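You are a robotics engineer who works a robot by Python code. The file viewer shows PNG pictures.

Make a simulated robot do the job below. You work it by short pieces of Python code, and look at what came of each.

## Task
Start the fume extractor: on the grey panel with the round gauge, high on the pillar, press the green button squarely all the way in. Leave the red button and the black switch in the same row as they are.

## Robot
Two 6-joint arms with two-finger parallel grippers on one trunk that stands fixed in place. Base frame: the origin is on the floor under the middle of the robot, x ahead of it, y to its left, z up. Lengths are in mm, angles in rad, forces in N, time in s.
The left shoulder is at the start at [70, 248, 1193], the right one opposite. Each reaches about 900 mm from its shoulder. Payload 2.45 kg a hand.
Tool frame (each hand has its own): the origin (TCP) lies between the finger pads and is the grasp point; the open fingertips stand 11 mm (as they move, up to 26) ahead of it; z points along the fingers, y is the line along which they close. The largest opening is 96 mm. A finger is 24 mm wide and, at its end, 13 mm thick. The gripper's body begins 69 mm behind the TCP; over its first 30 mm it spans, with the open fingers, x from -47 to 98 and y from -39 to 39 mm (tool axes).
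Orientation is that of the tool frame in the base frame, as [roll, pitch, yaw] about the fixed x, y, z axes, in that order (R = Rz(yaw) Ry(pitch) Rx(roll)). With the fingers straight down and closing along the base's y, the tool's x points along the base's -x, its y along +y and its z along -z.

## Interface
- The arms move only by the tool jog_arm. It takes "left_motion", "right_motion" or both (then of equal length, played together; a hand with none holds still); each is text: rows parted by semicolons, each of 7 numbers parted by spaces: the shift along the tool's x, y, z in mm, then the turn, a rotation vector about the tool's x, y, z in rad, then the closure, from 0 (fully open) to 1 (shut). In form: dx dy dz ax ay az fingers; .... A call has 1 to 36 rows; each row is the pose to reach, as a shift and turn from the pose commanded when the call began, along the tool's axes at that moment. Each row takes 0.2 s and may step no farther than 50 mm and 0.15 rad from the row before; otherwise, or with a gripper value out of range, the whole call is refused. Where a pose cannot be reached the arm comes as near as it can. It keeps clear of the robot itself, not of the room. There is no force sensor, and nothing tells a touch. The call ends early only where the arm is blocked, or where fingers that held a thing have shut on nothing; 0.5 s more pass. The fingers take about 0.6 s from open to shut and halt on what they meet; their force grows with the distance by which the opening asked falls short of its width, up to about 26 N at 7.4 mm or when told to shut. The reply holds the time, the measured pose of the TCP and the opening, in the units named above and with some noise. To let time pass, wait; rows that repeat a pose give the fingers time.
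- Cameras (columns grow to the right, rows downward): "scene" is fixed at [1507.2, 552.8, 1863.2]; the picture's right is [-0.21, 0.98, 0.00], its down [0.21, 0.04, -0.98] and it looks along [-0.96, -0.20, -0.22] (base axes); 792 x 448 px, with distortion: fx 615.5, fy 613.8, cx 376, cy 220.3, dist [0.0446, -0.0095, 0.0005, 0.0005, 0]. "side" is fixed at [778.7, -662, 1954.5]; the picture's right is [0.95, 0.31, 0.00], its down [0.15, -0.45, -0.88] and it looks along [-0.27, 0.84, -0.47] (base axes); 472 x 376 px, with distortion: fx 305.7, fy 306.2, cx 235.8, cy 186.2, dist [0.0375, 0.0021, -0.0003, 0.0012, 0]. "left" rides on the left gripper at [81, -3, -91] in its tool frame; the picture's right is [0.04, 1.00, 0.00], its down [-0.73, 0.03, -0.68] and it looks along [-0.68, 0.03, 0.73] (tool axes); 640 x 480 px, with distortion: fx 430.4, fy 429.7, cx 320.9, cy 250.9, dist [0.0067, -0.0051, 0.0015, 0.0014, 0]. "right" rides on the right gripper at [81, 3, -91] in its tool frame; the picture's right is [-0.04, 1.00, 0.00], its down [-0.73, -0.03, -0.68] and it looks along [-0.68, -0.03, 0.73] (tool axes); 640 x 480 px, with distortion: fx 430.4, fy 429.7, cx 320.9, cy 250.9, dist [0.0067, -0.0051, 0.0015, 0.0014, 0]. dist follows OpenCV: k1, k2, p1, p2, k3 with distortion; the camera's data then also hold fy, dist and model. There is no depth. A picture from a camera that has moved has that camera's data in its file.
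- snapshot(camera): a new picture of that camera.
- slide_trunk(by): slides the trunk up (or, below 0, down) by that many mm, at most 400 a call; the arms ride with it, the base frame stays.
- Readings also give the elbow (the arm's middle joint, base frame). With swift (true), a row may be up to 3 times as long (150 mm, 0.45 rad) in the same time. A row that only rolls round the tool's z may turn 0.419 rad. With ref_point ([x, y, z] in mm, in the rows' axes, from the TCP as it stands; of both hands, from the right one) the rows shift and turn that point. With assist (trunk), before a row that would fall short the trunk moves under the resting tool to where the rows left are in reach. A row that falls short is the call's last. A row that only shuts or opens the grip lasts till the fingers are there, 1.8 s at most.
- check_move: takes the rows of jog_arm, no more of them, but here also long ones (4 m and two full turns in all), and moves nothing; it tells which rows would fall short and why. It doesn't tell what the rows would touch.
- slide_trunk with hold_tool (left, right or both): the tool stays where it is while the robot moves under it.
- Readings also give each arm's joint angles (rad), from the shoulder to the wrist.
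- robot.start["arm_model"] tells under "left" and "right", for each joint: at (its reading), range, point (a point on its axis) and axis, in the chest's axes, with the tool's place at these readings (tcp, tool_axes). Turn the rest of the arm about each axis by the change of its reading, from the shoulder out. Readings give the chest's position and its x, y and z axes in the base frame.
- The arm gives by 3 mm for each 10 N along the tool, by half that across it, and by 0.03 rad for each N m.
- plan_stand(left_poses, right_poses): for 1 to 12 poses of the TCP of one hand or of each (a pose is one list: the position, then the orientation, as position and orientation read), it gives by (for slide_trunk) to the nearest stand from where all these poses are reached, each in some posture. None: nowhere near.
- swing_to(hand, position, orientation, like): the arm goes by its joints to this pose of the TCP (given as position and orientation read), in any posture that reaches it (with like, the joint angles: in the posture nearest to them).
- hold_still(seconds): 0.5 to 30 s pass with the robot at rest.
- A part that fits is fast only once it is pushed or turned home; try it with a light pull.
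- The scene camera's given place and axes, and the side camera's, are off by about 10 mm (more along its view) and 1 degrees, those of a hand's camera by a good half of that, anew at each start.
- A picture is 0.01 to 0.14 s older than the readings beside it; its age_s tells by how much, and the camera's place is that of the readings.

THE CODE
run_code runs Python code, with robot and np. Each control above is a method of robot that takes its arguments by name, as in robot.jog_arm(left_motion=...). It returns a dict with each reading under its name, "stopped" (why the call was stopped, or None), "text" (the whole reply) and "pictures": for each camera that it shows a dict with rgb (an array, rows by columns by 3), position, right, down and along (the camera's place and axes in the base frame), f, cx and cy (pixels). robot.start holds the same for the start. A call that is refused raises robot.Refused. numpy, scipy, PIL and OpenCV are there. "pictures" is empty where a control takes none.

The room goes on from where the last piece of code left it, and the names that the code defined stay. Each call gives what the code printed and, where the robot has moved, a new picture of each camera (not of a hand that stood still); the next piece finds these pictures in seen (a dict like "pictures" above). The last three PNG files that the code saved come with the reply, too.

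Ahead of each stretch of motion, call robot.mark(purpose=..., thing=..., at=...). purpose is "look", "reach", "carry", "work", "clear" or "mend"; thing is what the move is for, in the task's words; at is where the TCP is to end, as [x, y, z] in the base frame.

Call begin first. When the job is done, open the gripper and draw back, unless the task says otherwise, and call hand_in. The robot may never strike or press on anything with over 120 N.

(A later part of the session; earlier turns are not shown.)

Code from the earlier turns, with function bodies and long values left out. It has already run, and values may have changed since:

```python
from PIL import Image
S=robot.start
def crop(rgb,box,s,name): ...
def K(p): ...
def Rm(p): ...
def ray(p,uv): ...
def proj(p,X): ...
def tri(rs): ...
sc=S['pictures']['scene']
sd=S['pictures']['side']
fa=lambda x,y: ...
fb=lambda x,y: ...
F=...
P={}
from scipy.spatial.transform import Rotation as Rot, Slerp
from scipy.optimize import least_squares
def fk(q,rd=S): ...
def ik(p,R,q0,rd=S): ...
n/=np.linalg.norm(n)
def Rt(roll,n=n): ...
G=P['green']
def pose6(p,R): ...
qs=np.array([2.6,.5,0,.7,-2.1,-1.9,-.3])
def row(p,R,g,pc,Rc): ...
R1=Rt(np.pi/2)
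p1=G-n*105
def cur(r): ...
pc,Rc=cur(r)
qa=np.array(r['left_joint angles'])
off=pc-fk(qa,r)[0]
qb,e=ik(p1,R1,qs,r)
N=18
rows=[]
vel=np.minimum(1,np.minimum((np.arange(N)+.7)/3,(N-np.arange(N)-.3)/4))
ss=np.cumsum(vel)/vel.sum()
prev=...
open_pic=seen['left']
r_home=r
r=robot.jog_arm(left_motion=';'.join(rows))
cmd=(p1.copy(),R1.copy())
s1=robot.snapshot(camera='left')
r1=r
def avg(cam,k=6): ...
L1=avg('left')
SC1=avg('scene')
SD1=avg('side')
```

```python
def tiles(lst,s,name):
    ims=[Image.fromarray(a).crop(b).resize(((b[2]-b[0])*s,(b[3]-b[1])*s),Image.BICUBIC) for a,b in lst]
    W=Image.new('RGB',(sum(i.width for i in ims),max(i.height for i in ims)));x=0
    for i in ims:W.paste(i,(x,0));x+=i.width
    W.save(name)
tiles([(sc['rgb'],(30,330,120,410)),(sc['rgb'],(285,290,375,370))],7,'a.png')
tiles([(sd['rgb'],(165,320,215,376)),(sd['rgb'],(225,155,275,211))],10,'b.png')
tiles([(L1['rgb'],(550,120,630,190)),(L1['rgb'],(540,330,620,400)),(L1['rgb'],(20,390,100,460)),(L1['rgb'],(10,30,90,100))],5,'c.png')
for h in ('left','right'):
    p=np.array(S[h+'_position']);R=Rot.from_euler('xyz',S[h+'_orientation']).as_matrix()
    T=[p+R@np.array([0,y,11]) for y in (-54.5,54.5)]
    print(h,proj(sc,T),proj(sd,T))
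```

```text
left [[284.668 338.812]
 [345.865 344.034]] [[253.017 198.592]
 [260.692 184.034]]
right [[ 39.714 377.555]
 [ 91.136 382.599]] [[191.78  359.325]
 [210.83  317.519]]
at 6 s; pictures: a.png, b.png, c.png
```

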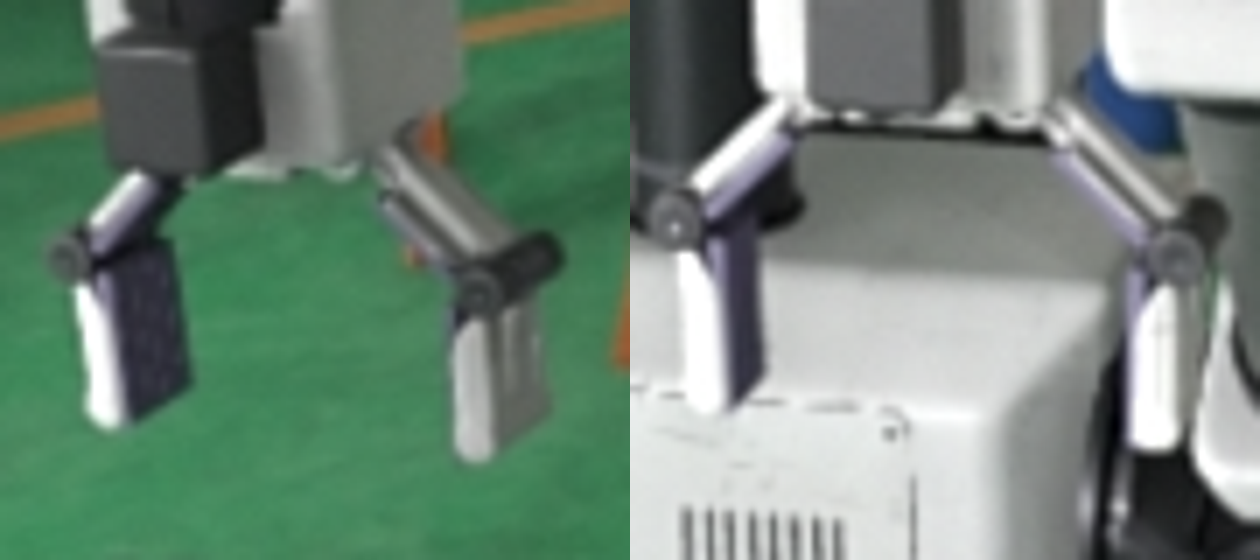

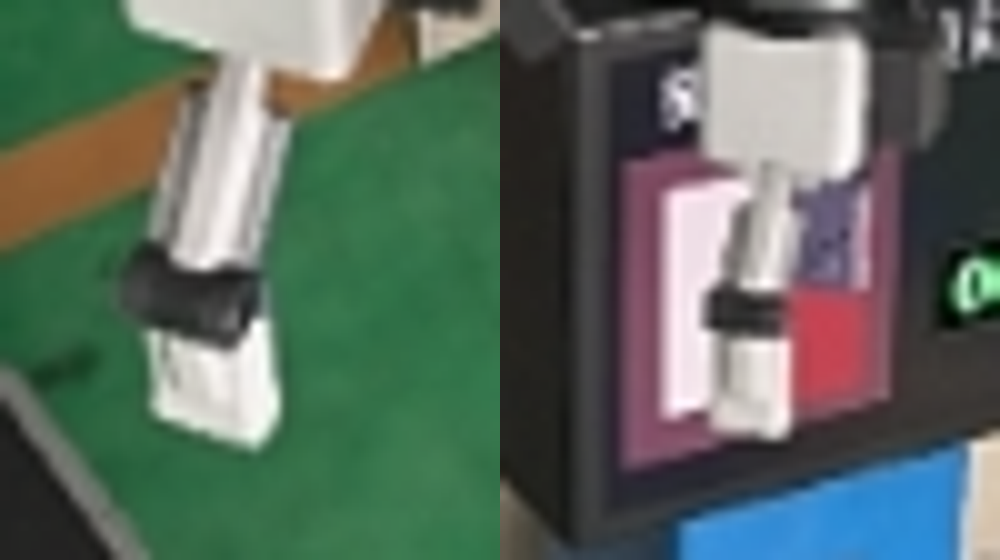

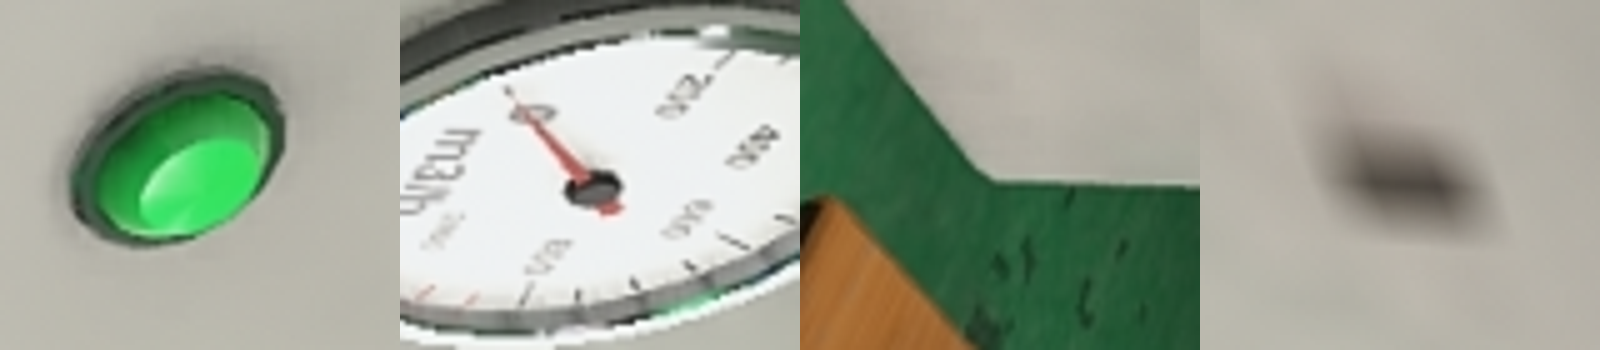

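```python
def cf(x0,y0,s,ox=0): return lambda x,y:(x0+(x-ox+.5)/s-.5,y0+(y+.5)/s-.5)
ha=cf(230,70,6);h2=cf(0,0,2);sb=cf(560,180,7);sdc=cf(215,70,12)
obs=[] # cam, pic, name, uv, sigma
for k,(a,b) in F.items():
    if k.startswith('box'):continue
    obs+= [('scene',sc,k,fa(*a),.6),('side',sd,k,fb(*b),.6)]
obs+=[('left',L1,'green',ha(598,494),1),('left',L1,'lamp',cf(550,120,5)(198,185),2),('left',L1,'gauge',cf(540,330,5,400)(595,190),1.5),
('left',L1,'panelBR',cf(20,390,5,800)(990,180),2),('left',L1,'spot',cf(10,30,5,1200)(1405,178),2.5),
('left',L1,'onBL',ha(92,66),.7),('left',L1,'onTL',ha(298,78),.7),('left',L1,'onTR',ha(304,654),.7),('left',L1,'onBR',ha(130,645),.7),
('left',L1,'ON',ha(208,385),3),
('scene',sc,'onTL',fa(129,665),.6),('scene',sc,'onBL',fa(128,688),.6),('scene',sc,'onTR',fa(189,675),.6),('scene',sc,'onBR',fa(188,698),.6)]
def tp(h,v,rd=S): return np.array(rd[h+'_position'])+Rot.from_euler('xyz',rd[h+'_orientation']).apply(v)
fixed=[('scene',sc,tp('right',[0,-48,11]),cf(30,330,7)(158,404),1),('scene',sc,tp('right',[-10,54.5,11]),cf(30,330,7)(472,461),1),
('scene',sc,tp('left',[0,-48,11]),cf(285,290,7,630)(750,394),1),('scene',sc,tp('left',[-10,54.5,11]),cf(285,290,7,630)(1150,452),1),
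('side',sd,tp('right',[0,-58,11]),cf(165,320,10)(208,432),1),('side',sd,tp('left',[0,-58,11]),cf(225,155,10,500)(748,434),1),
('scene',sc,tp('left',[-10,0,24],r1),sb(333,283),1),('side',sd,tp('left',[8,0,24],r1),sdc(302,365),1.5)]
# directions from the hand camera to the pad corners (open and shut)
fixed_h=[('left',open_pic,tp('left',[10,-48,11],r_home),(140,205),5),('left',open_pic,tp('left',[10,48,11],r_home),(486,222),5)]
plane=['lblTL','lblBL','lblBR','spot','spot2','ON','OFF','CO','panelBR','onBL','onTL','onTR','onBR']
def adj(pic,d):
    q=dict(pic);R=Rm(pic);u_,_,v_=np.linalg.svd(R);R=u_@v_
    q['position']=pic['position']+R@d[:3];R=R@Rot.from_rotvec(d[3:]).as_matrix()
    q['right'],q['down'],q['along']=R.T;return q
def solve(obs,extra=None):
    names=sorted({o[2] for o in obs})
    def un(x):
        return {'scene':x[0:6],'side':x[6:12],'left':x[12:18]},x[18],x[19],x[20],x[21],dict(zip(names,x[22:].reshape(-1,3)))
    def f(x):
        D,psi,dd,tx,tz,X=un(x);nn=np.array([np.cos(psi),np.sin(psi),0]);tt=np.array([nn[1],-nn[0],0]);res=[]
        for c in ('scene','side'):res+=list(D[c]/[10,10,20,.02,.02,.02])
        res+=list(D['left']/[4,4,6,.009,.009,.009])
        for c,pic,k,uv,sg in obs:res+=list((proj(adj(pic,D[c]),X[k])[0]-uv)/sg)
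        for c,pic,Y,uv,sg in fixed:res+=list((proj(adj(pic,D[c]),Y)[0]-uv)/sg)
        for pic,Y,uv in [(open_pic,tp('left',[tx,-48,11],r_home),(141,205)),(open_pic,tp('left',[tx,48,11],r_home),(485,222)),(L1,tp('left',[tx,0,tz],r1),ha(518,688))]:
            res+=list((proj(adj(pic,D['left']),Y)[0]-uv)/2.5)
        res+=[(tx-10)/2,(tz-24.5)/1.5]
        for k in plane:res.append(((X[k]-X['green'])@nn-dd)/(2 if k=='panelBR' else .5))
        res+=[(X['red']-X['green'])@nn/.5,(X['red']-X['green'])[2]/.5,(X['onTL']-X['onTR'])[2]/.1,(X['onBL']-X['onBR'])[2]/.1,(X['onTL']-X['onBL'])@tt/.1,(X['onTR']-X['onBR'])@tt/.1,(X['lblBL']-X['lblBR'])[2]/.5,((X['onTL']+X['onTR'])/2-X['green'])@tt/.5]
        return np.array(res)
    x0=np.r_[np.zeros(18),np.arctan2(n[1],n[0]),10,10,24.5,np.concatenate([P.get(k,P['ON']) for k in names])]
    s=least_squares(f,x0,x_scale='jac');D,psi,dd,tx,tz,X=un(s.x)
    cov=np.linalg.inv(s.jac.T@s.jac);i=22+3*names.index('green')
    print('rms',np.sqrt(np.mean(s.fun**2)),'max',np.abs(s.fun).max(),np.abs(s.fun).argmax(),D,'psi',np.degrees(psi),np.degrees(cov[18,18]**.5),'depth',dd,'tip',tx,tz)
    print('green',X['green'],'sd(tool)',np.sqrt(np.diag(R1.T@cov[i:i+3,i:i+3]@R1)),'in tool',R1.T@(X['green']-p1),'red dist',np.linalg.norm(X['red']-X['green']))
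    return D,psi,dd,X
D,psi,dd,X=solve(obs);print(np.degrees(np.arctan2(n[1],n[0])))
```

```text
rms 0.4675438517131512 max 1.782949248693164 17 {'scene': array([-7.897, 12.27 , 23.819,  0.018, -0.015,  0.008]), 'side': array([ 3.665,  5.794, 11.391,  0.003,  0.009, -0.002]), 'left': array([ 2.611, -6.569,  1.174,  0.001,  0.008, -0.016])} psi 135.85328955610152 0.48589674649917763 depth 10.062826088961591 tip 11.270963405992722 25.563778318641916
green [ 364.379  704.014 1640.742] sd(tool) [1.387 0.555 1.572] in tool [ 7.034  5.778 55.942] red dist 89.13381941282846
135.40519677739474
at 6 s; pictures: none, as the robot has not moved
```

```python
G=X['green'];n2=np.array([np.cos(psi),np.sin(psi),0]);R2=Rt(np.pi/2,n2);p2=G-n2*38
def line(pb,Rb,fr,g=1):
    pa,Ra=cmd;rv=Rot.from_matrix(Ra.T@Rb).as_rotvec()
    gs=np.broadcast_to(g,len(fr))
    return ';'.join(row(pa+(pb-pa)*s,Ra@Rot.from_rotvec(rv*s).as_matrix(),gg,pa,Ra) for s,gg in zip(fr,gs))
m=line(p2,R2,[.3,.7,1])
ck=robot.check_move(left_motion=m+';'+row(G-n2*8,R2,1,*cmd))['text'];print(ck)
if 'every row' in ck:
    robot.mark(purpose="reach",thing="green button",at=[float(v) for v in p2])
    r=robot.jog_arm(left_motion=m);print(r['text']);cmd=(p2,R2);r2=r
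    print('err',R2.T@(cur(r)[0]-p2))
    L2=avg('left');SC2=avg('scene')
    print(proj(adj(L2,D['left']),[G,X['onBL'],X['onTL'],X['onBR'],X['lamp'],X['gauge'],X['panelBR']]))
    crop(L2['rgb'],(220,90,380,250),6,'a.png');crop(SC2['rgb'],(560,180,740,260),7,'b.png');crop(L2['rgb'],(0,0,640,480),2,'c.png')
```

```text
every row is in reach
time_s: 7.2
left_position: [390.9, 678.0, 1641.6]
left_orientation: [1.568, 0.001, -2.342]
left_opening: 0.1
left_joint angles: [2.609, 0.459, 0.0, 0.674, -2.114, -1.981, -0.314]
left_elbow: [265.9, 414.3, 1529.6]
right_position: [564.3, -246.3, 1382.3]
right_orientation: [-3.139, -0.001, -3.141]
right_opening: 96.2
right_joint angles: [2.737, 0.0, 0.0, 1.248, 0.0, -1.489, 0.0]
right_elbow: [247.2, -247.2, 1586.8]
left joints allow a turn about the tool's z of: [2.618, -3.316]
trunk travel left (down, up): [-737.0, 103.0]
chest position: [5.1, 1.8, 1252.2]
chest axes: [[1.0, -0.0001, -0.0036], [0.0, 1.0, -0.0014], [0.0036, 0.0014, 1.0]]
err [0.195 0.858 0.851]
[[308.183 192.641]
 [217.273 119.909]
 [253.971 121.932]
 [227.908 215.22 ]
 [581.047 195.246]
 [573.169 399.607]
 [ 37.885 456.011]]
at 7 s; pictures: scene, left, side, a.png, b.png, c.png
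```

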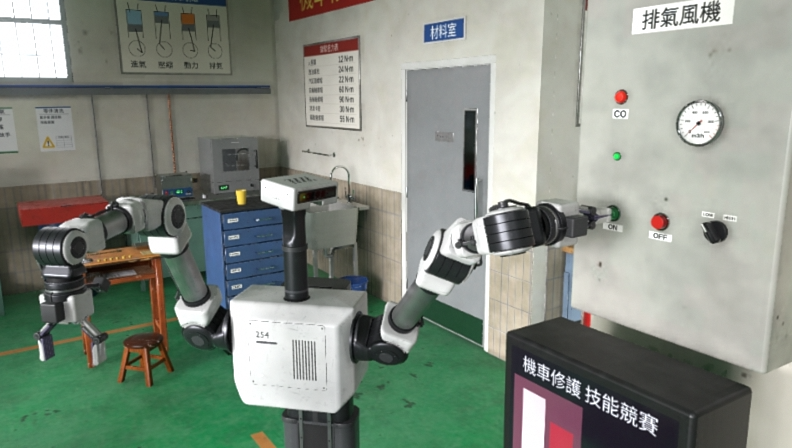

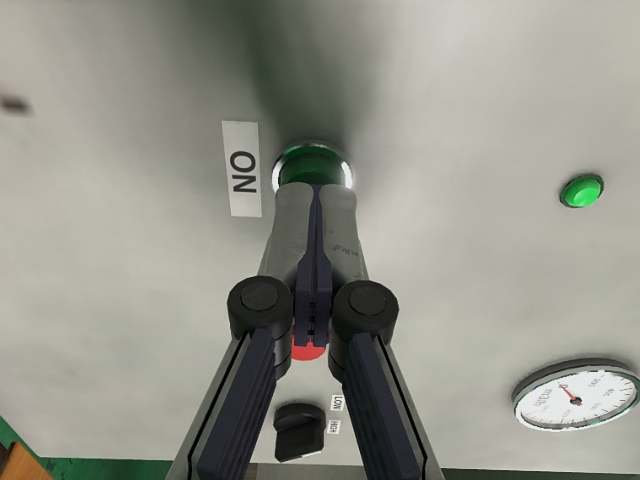

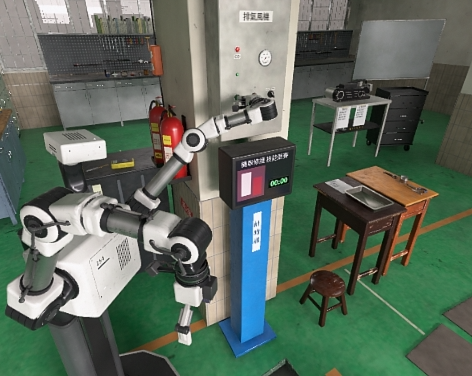

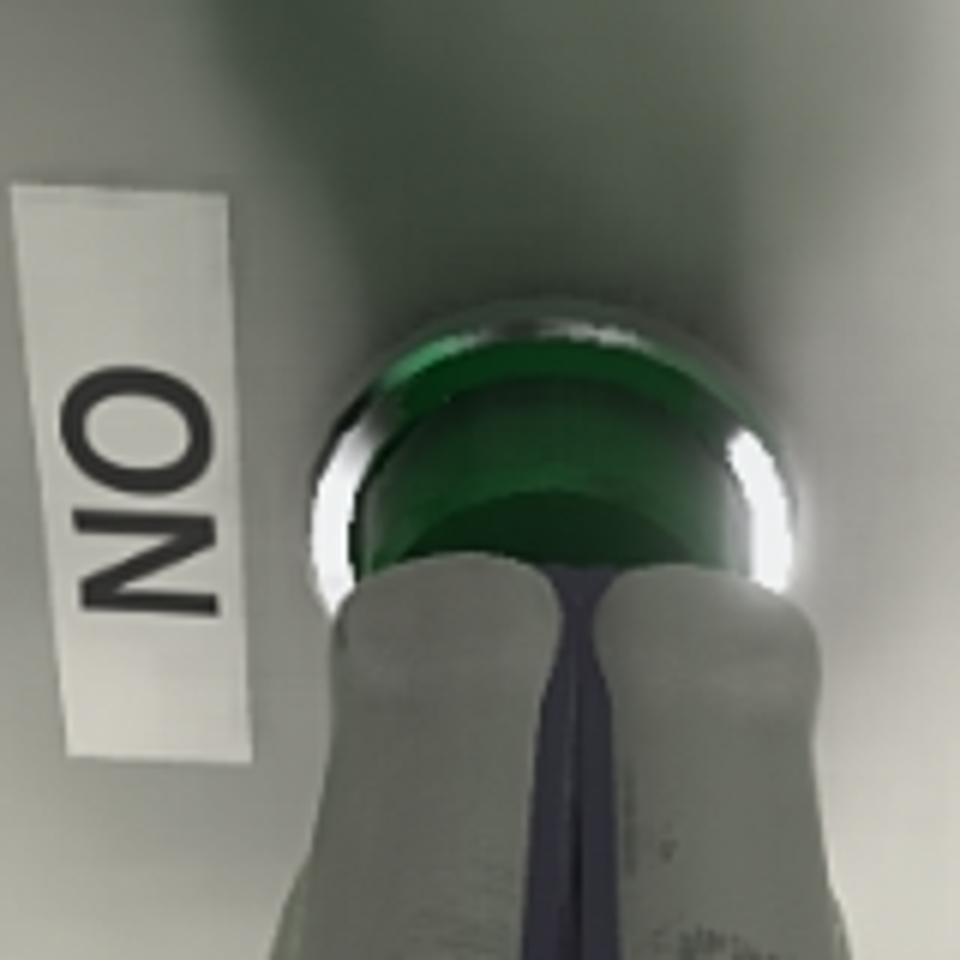

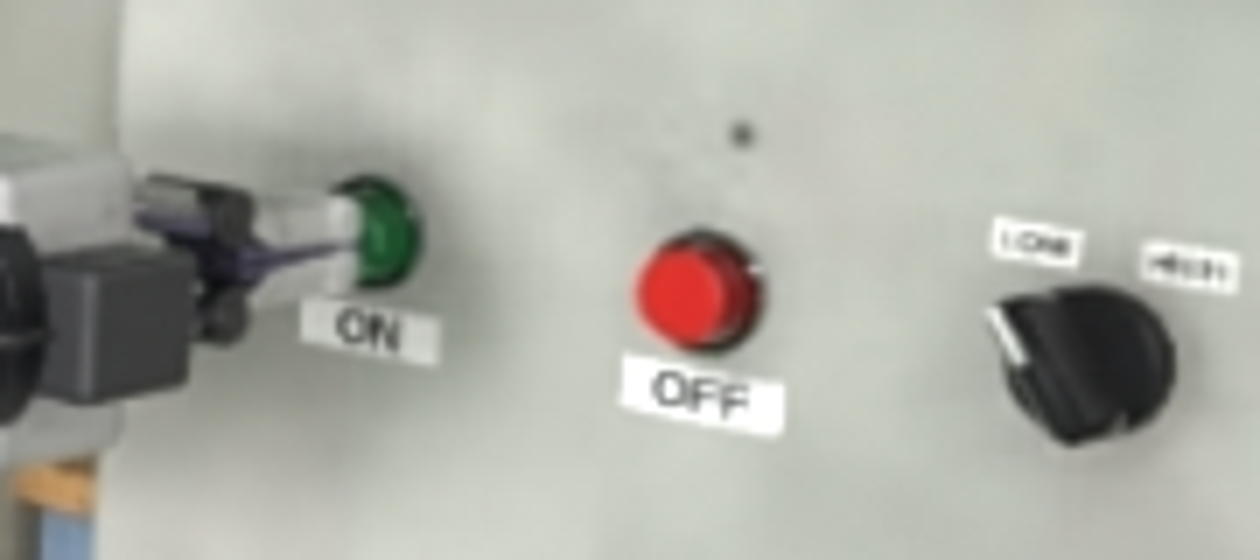

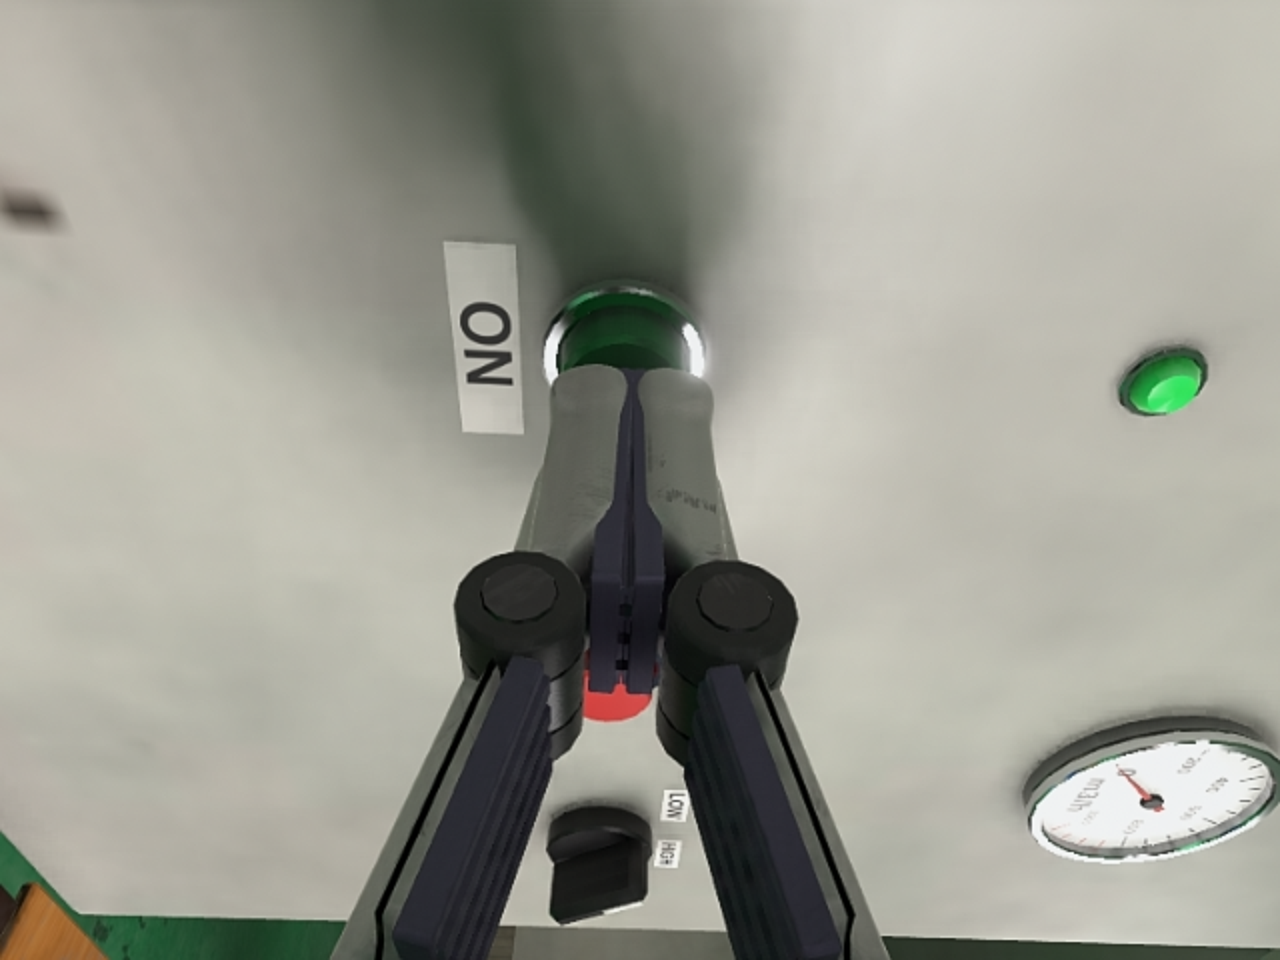

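```python
p3=p2+n2*24
robot.mark(purpose="work",thing="green button",at=[float(v) for v in p3])
r=robot.jog_arm(left_motion=line(p3,R2,np.array([5,10,14,17,20,22,24])/24));print(r['text'],r['stopped']);cmd=(p3,R2);r3=r
print('reached',R2.T@(cur(r)[0]-p2))
L3=avg('left');SC3=avg('scene')
print('cam moved',R2.T@(L3['position']-L2['position']))
print(proj(adj(L3,D['left']),[G,X['onBL'],X['onTL'],X['onBR'],X['lamp'],X['gauge']]))
crop(L3['rgb'],(200,110,380,270),6,'a.png');crop(SC3['rgb'],(560,80,740,260),6,'b.png')
```

```text
time_s: 8.7
left_position: [380.2, 688.0, 1641.0]
left_orientation: [1.568, 0.001, -2.344]
left_opening: 0.1
left_joint angles: [2.655, 0.49, 0.0, 0.723, -2.14, -1.976, -0.3]
left_elbow: [253.5, 426.3, 1530.7]
right_position: [565.0, -248.7, 1381.8]
right_orientation: [-3.141, -0.002, -3.141]
right_opening: 96.2
right_joint angles: [2.742, 0.0, 0.0, 1.251, 0.0, -1.487, 0.0]
right_elbow: [243.5, -248.7, 1588.0]
left joints allow a turn about the tool's z of: [2.618, -3.316]
trunk travel left (down, up): [-737.0, 103.0]
chest position: [7.0, -1.5, 1252.3]
chest axes: [[1.0, -0.0006, -0.0056], [0.0006, 1.0, 0.0007], [0.0056, -0.0007, 1.0]] None
reached [ 0.471  0.258 15.494]
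cam moved [ 0.973 -0.1   15.36 ]
[[308.022 222.098]
 [209.628 145.311]
 [249.296 147.349]
 [222.541 242.577]
 [601.06  222.802]
 [585.669 425.55 ]]
at 9 s; pictures: scene, left, side, a.png, b.png
```

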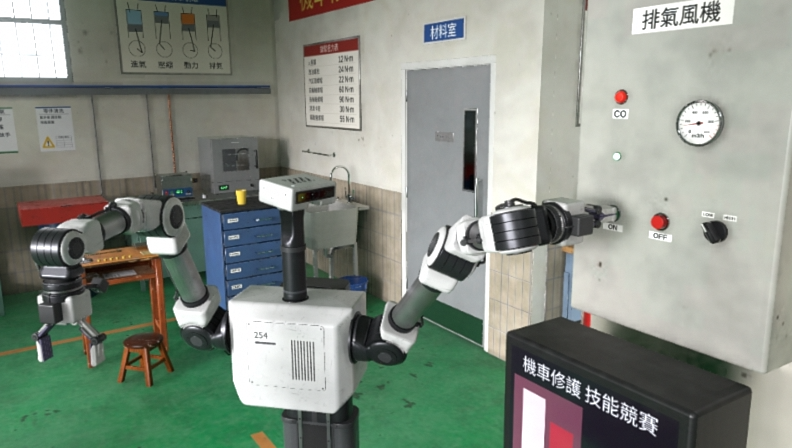

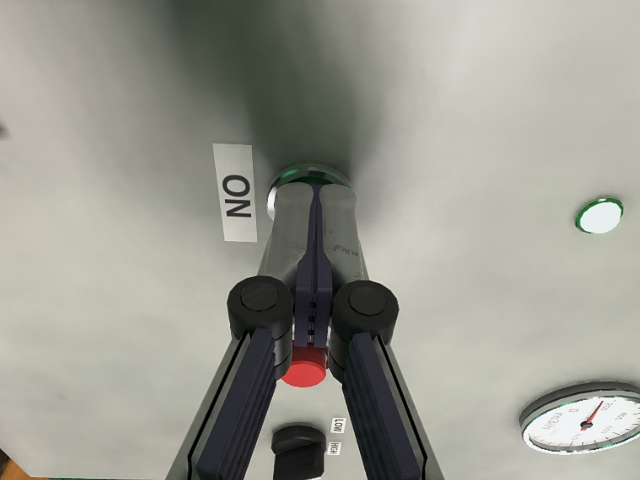

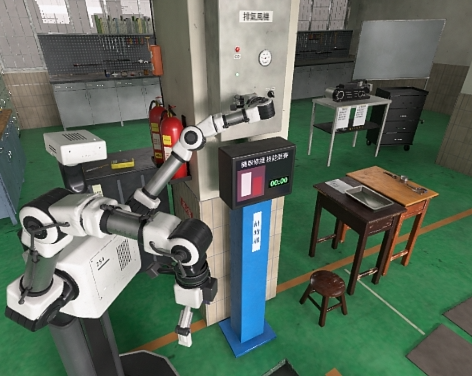

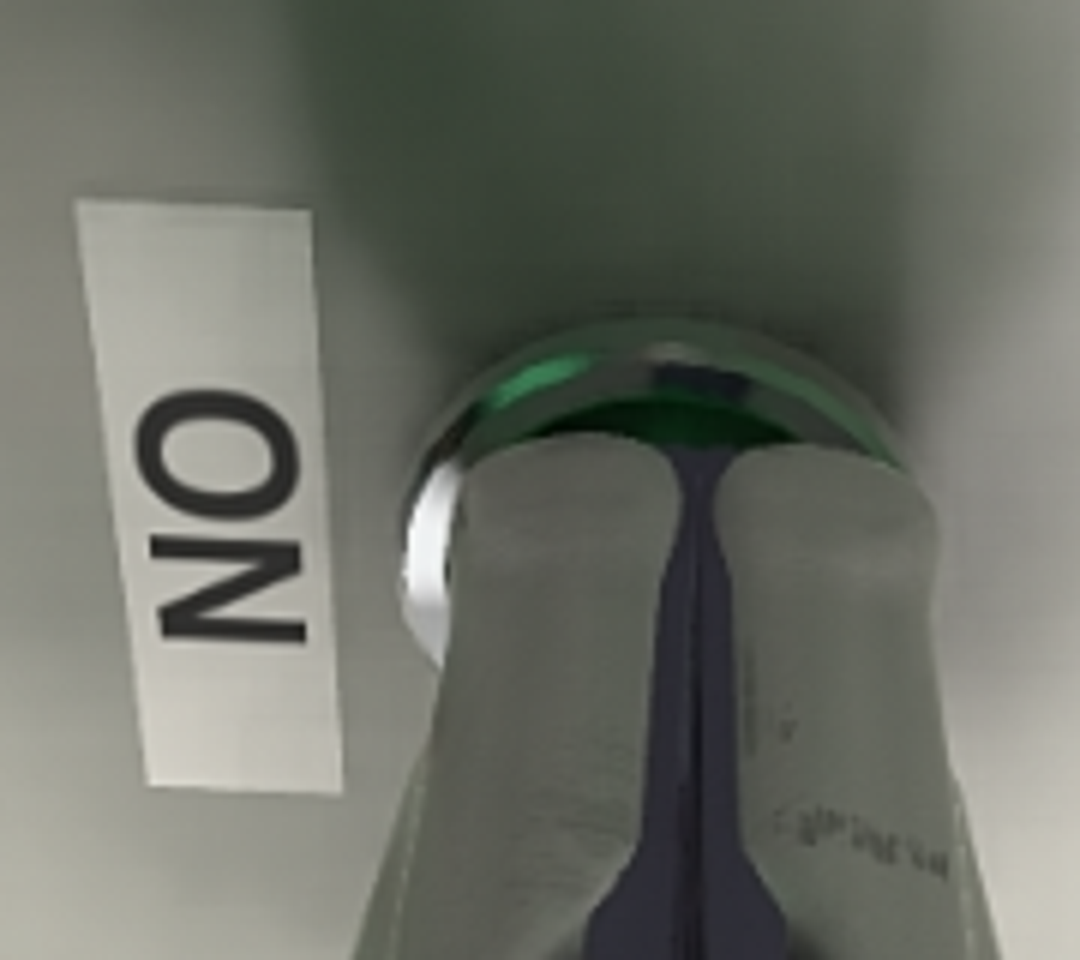

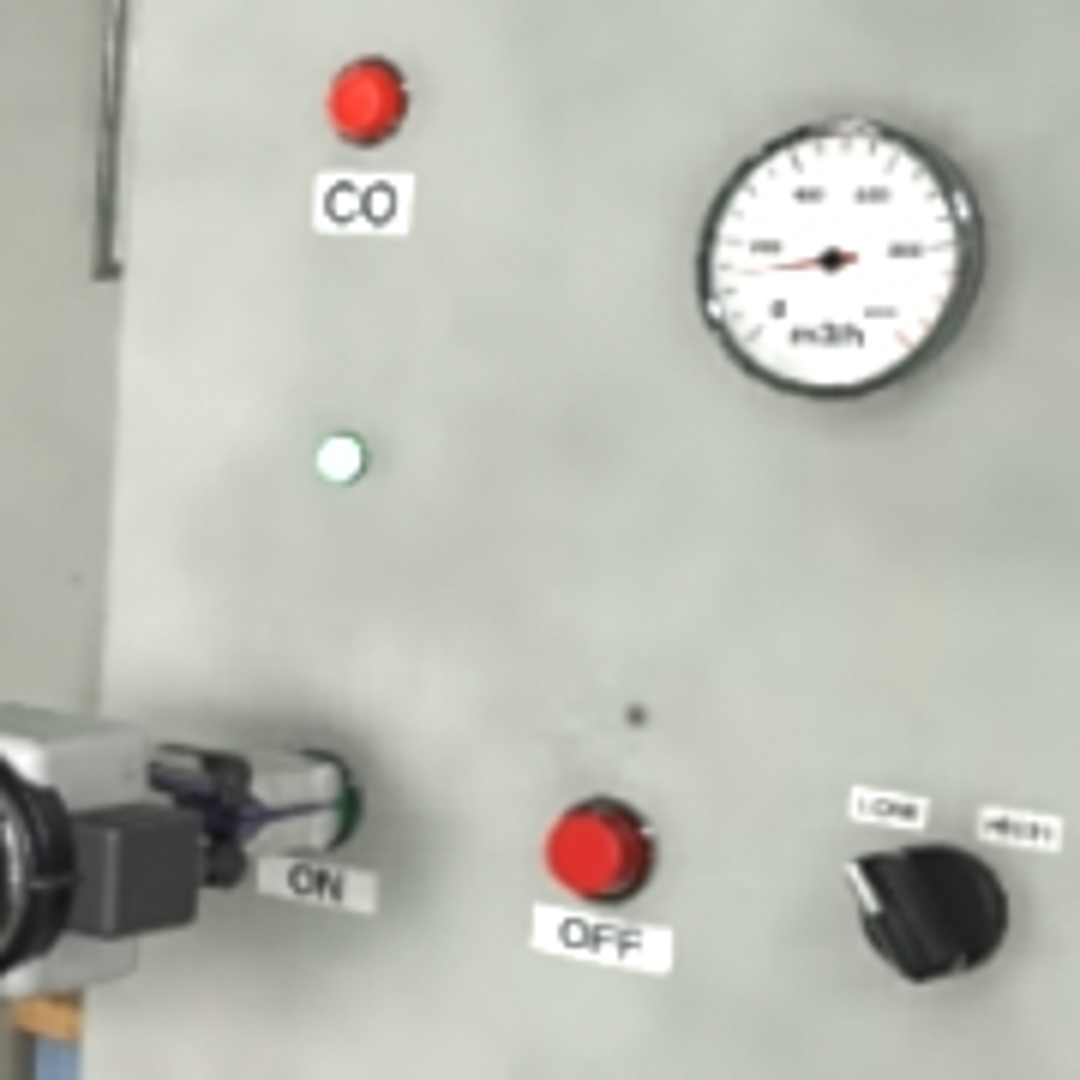

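```python
for d in (120,105,90):
    p4=G-n2*d
    m=line(p4,R2,[.12,.32,.55,.78,.93,1],[1,1,.7,.35,0,0])
    ck=robot.check_move(left_motion=m)['text'];print(d,ck)
    if 'every row' in ck:
        robot.mark(purpose="clear",thing="green button",at=[float(v) for v in p4])
        r=robot.jog_arm(left_motion=m);print(r['text'],r['stopped']);cmd=(p4,R2)
        break
SC4=avg('scene')
tiles([(sc['rgb'],(590,80,750,260)),(SC4['rgb'],(590,80,750,260))],4,'a.png')
```

```text
120 every row is in reach
time_s: 10.5
left_position: [448.2, 620.2, 1640.6]
left_orientation: [1.572, 0.002, -2.343]
left_opening: 96.4
left_joint angles: [2.234, 0.333, 0.0, 0.038, -2.037, -1.899, -0.614]
left_elbow: [368.5, 371.4, 1446.2]
right_position: [562.8, -246.5, 1383.7]
right_orientation: [-3.139, -0.001, -3.141]
right_opening: 96.2
right_joint angles: [2.742, 0.0, 0.0, 1.253, 0.0, -1.485, 0.0]
right_elbow: [243.5, -248.7, 1588.0]
left joints allow a turn about the tool's z of: [2.443, -3.491]
trunk travel left (down, up): [-737.0, 103.0]
chest position: [5.8, 2.3, 1253.7]
chest axes: [[1.0, 0.0, -0.0038], [0.0, 1.0, -0.001], [0.0038, 0.001, 1.0]] None
at 11 s; pictures: scene, left, side, a.png
```

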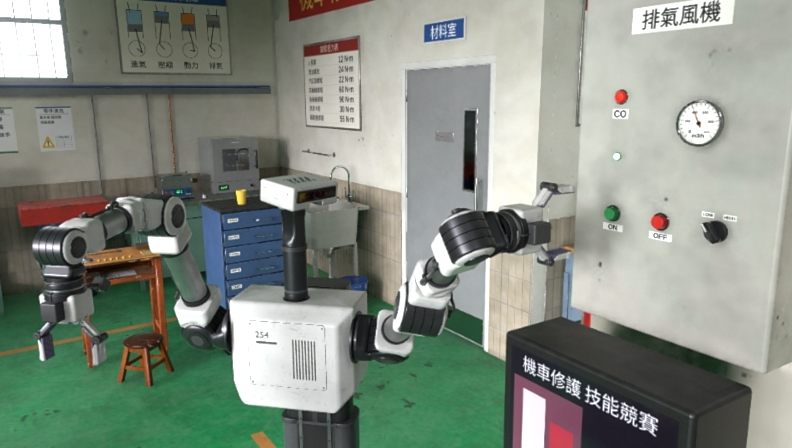

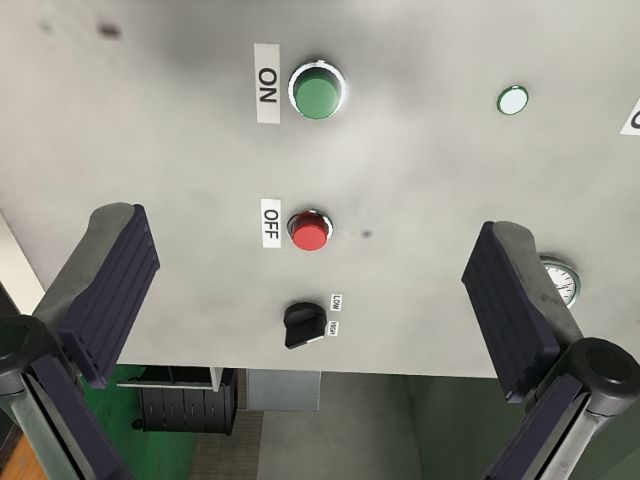

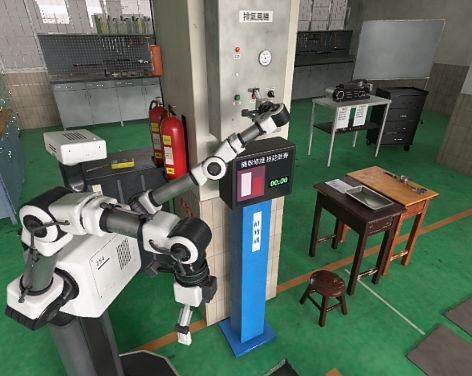

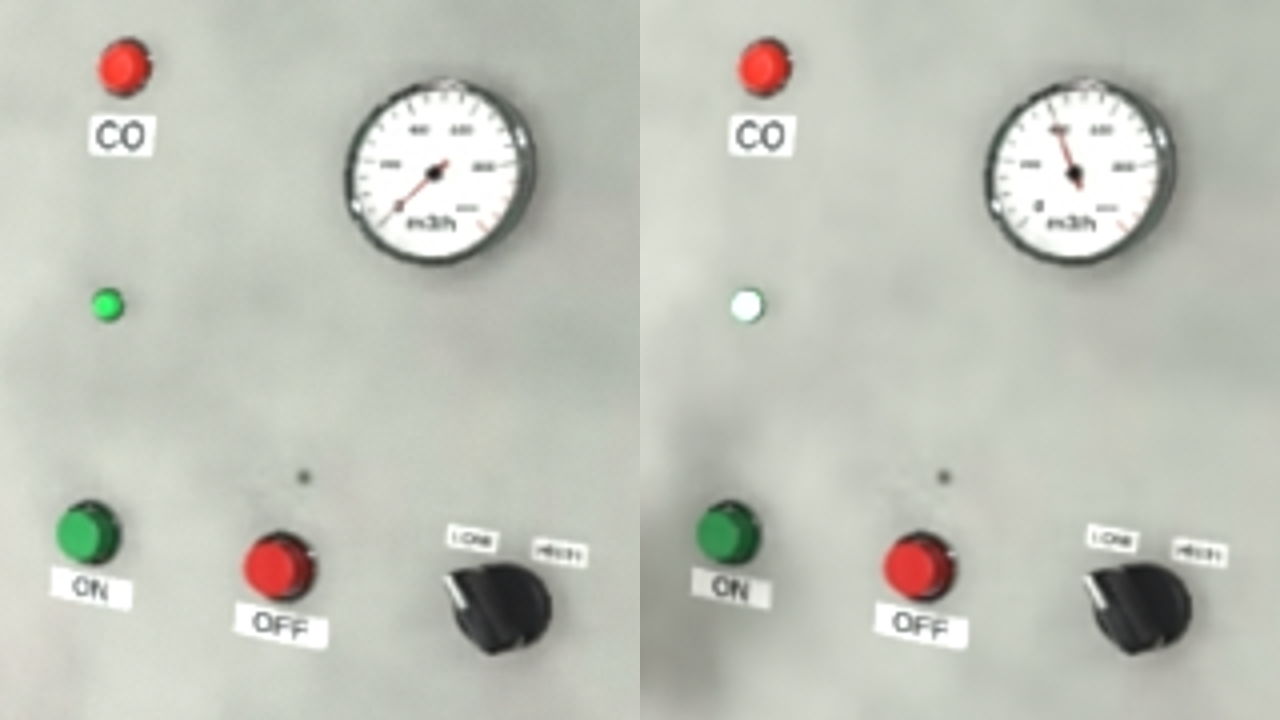

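Request:
hand_in()

```text
Handed in.
```

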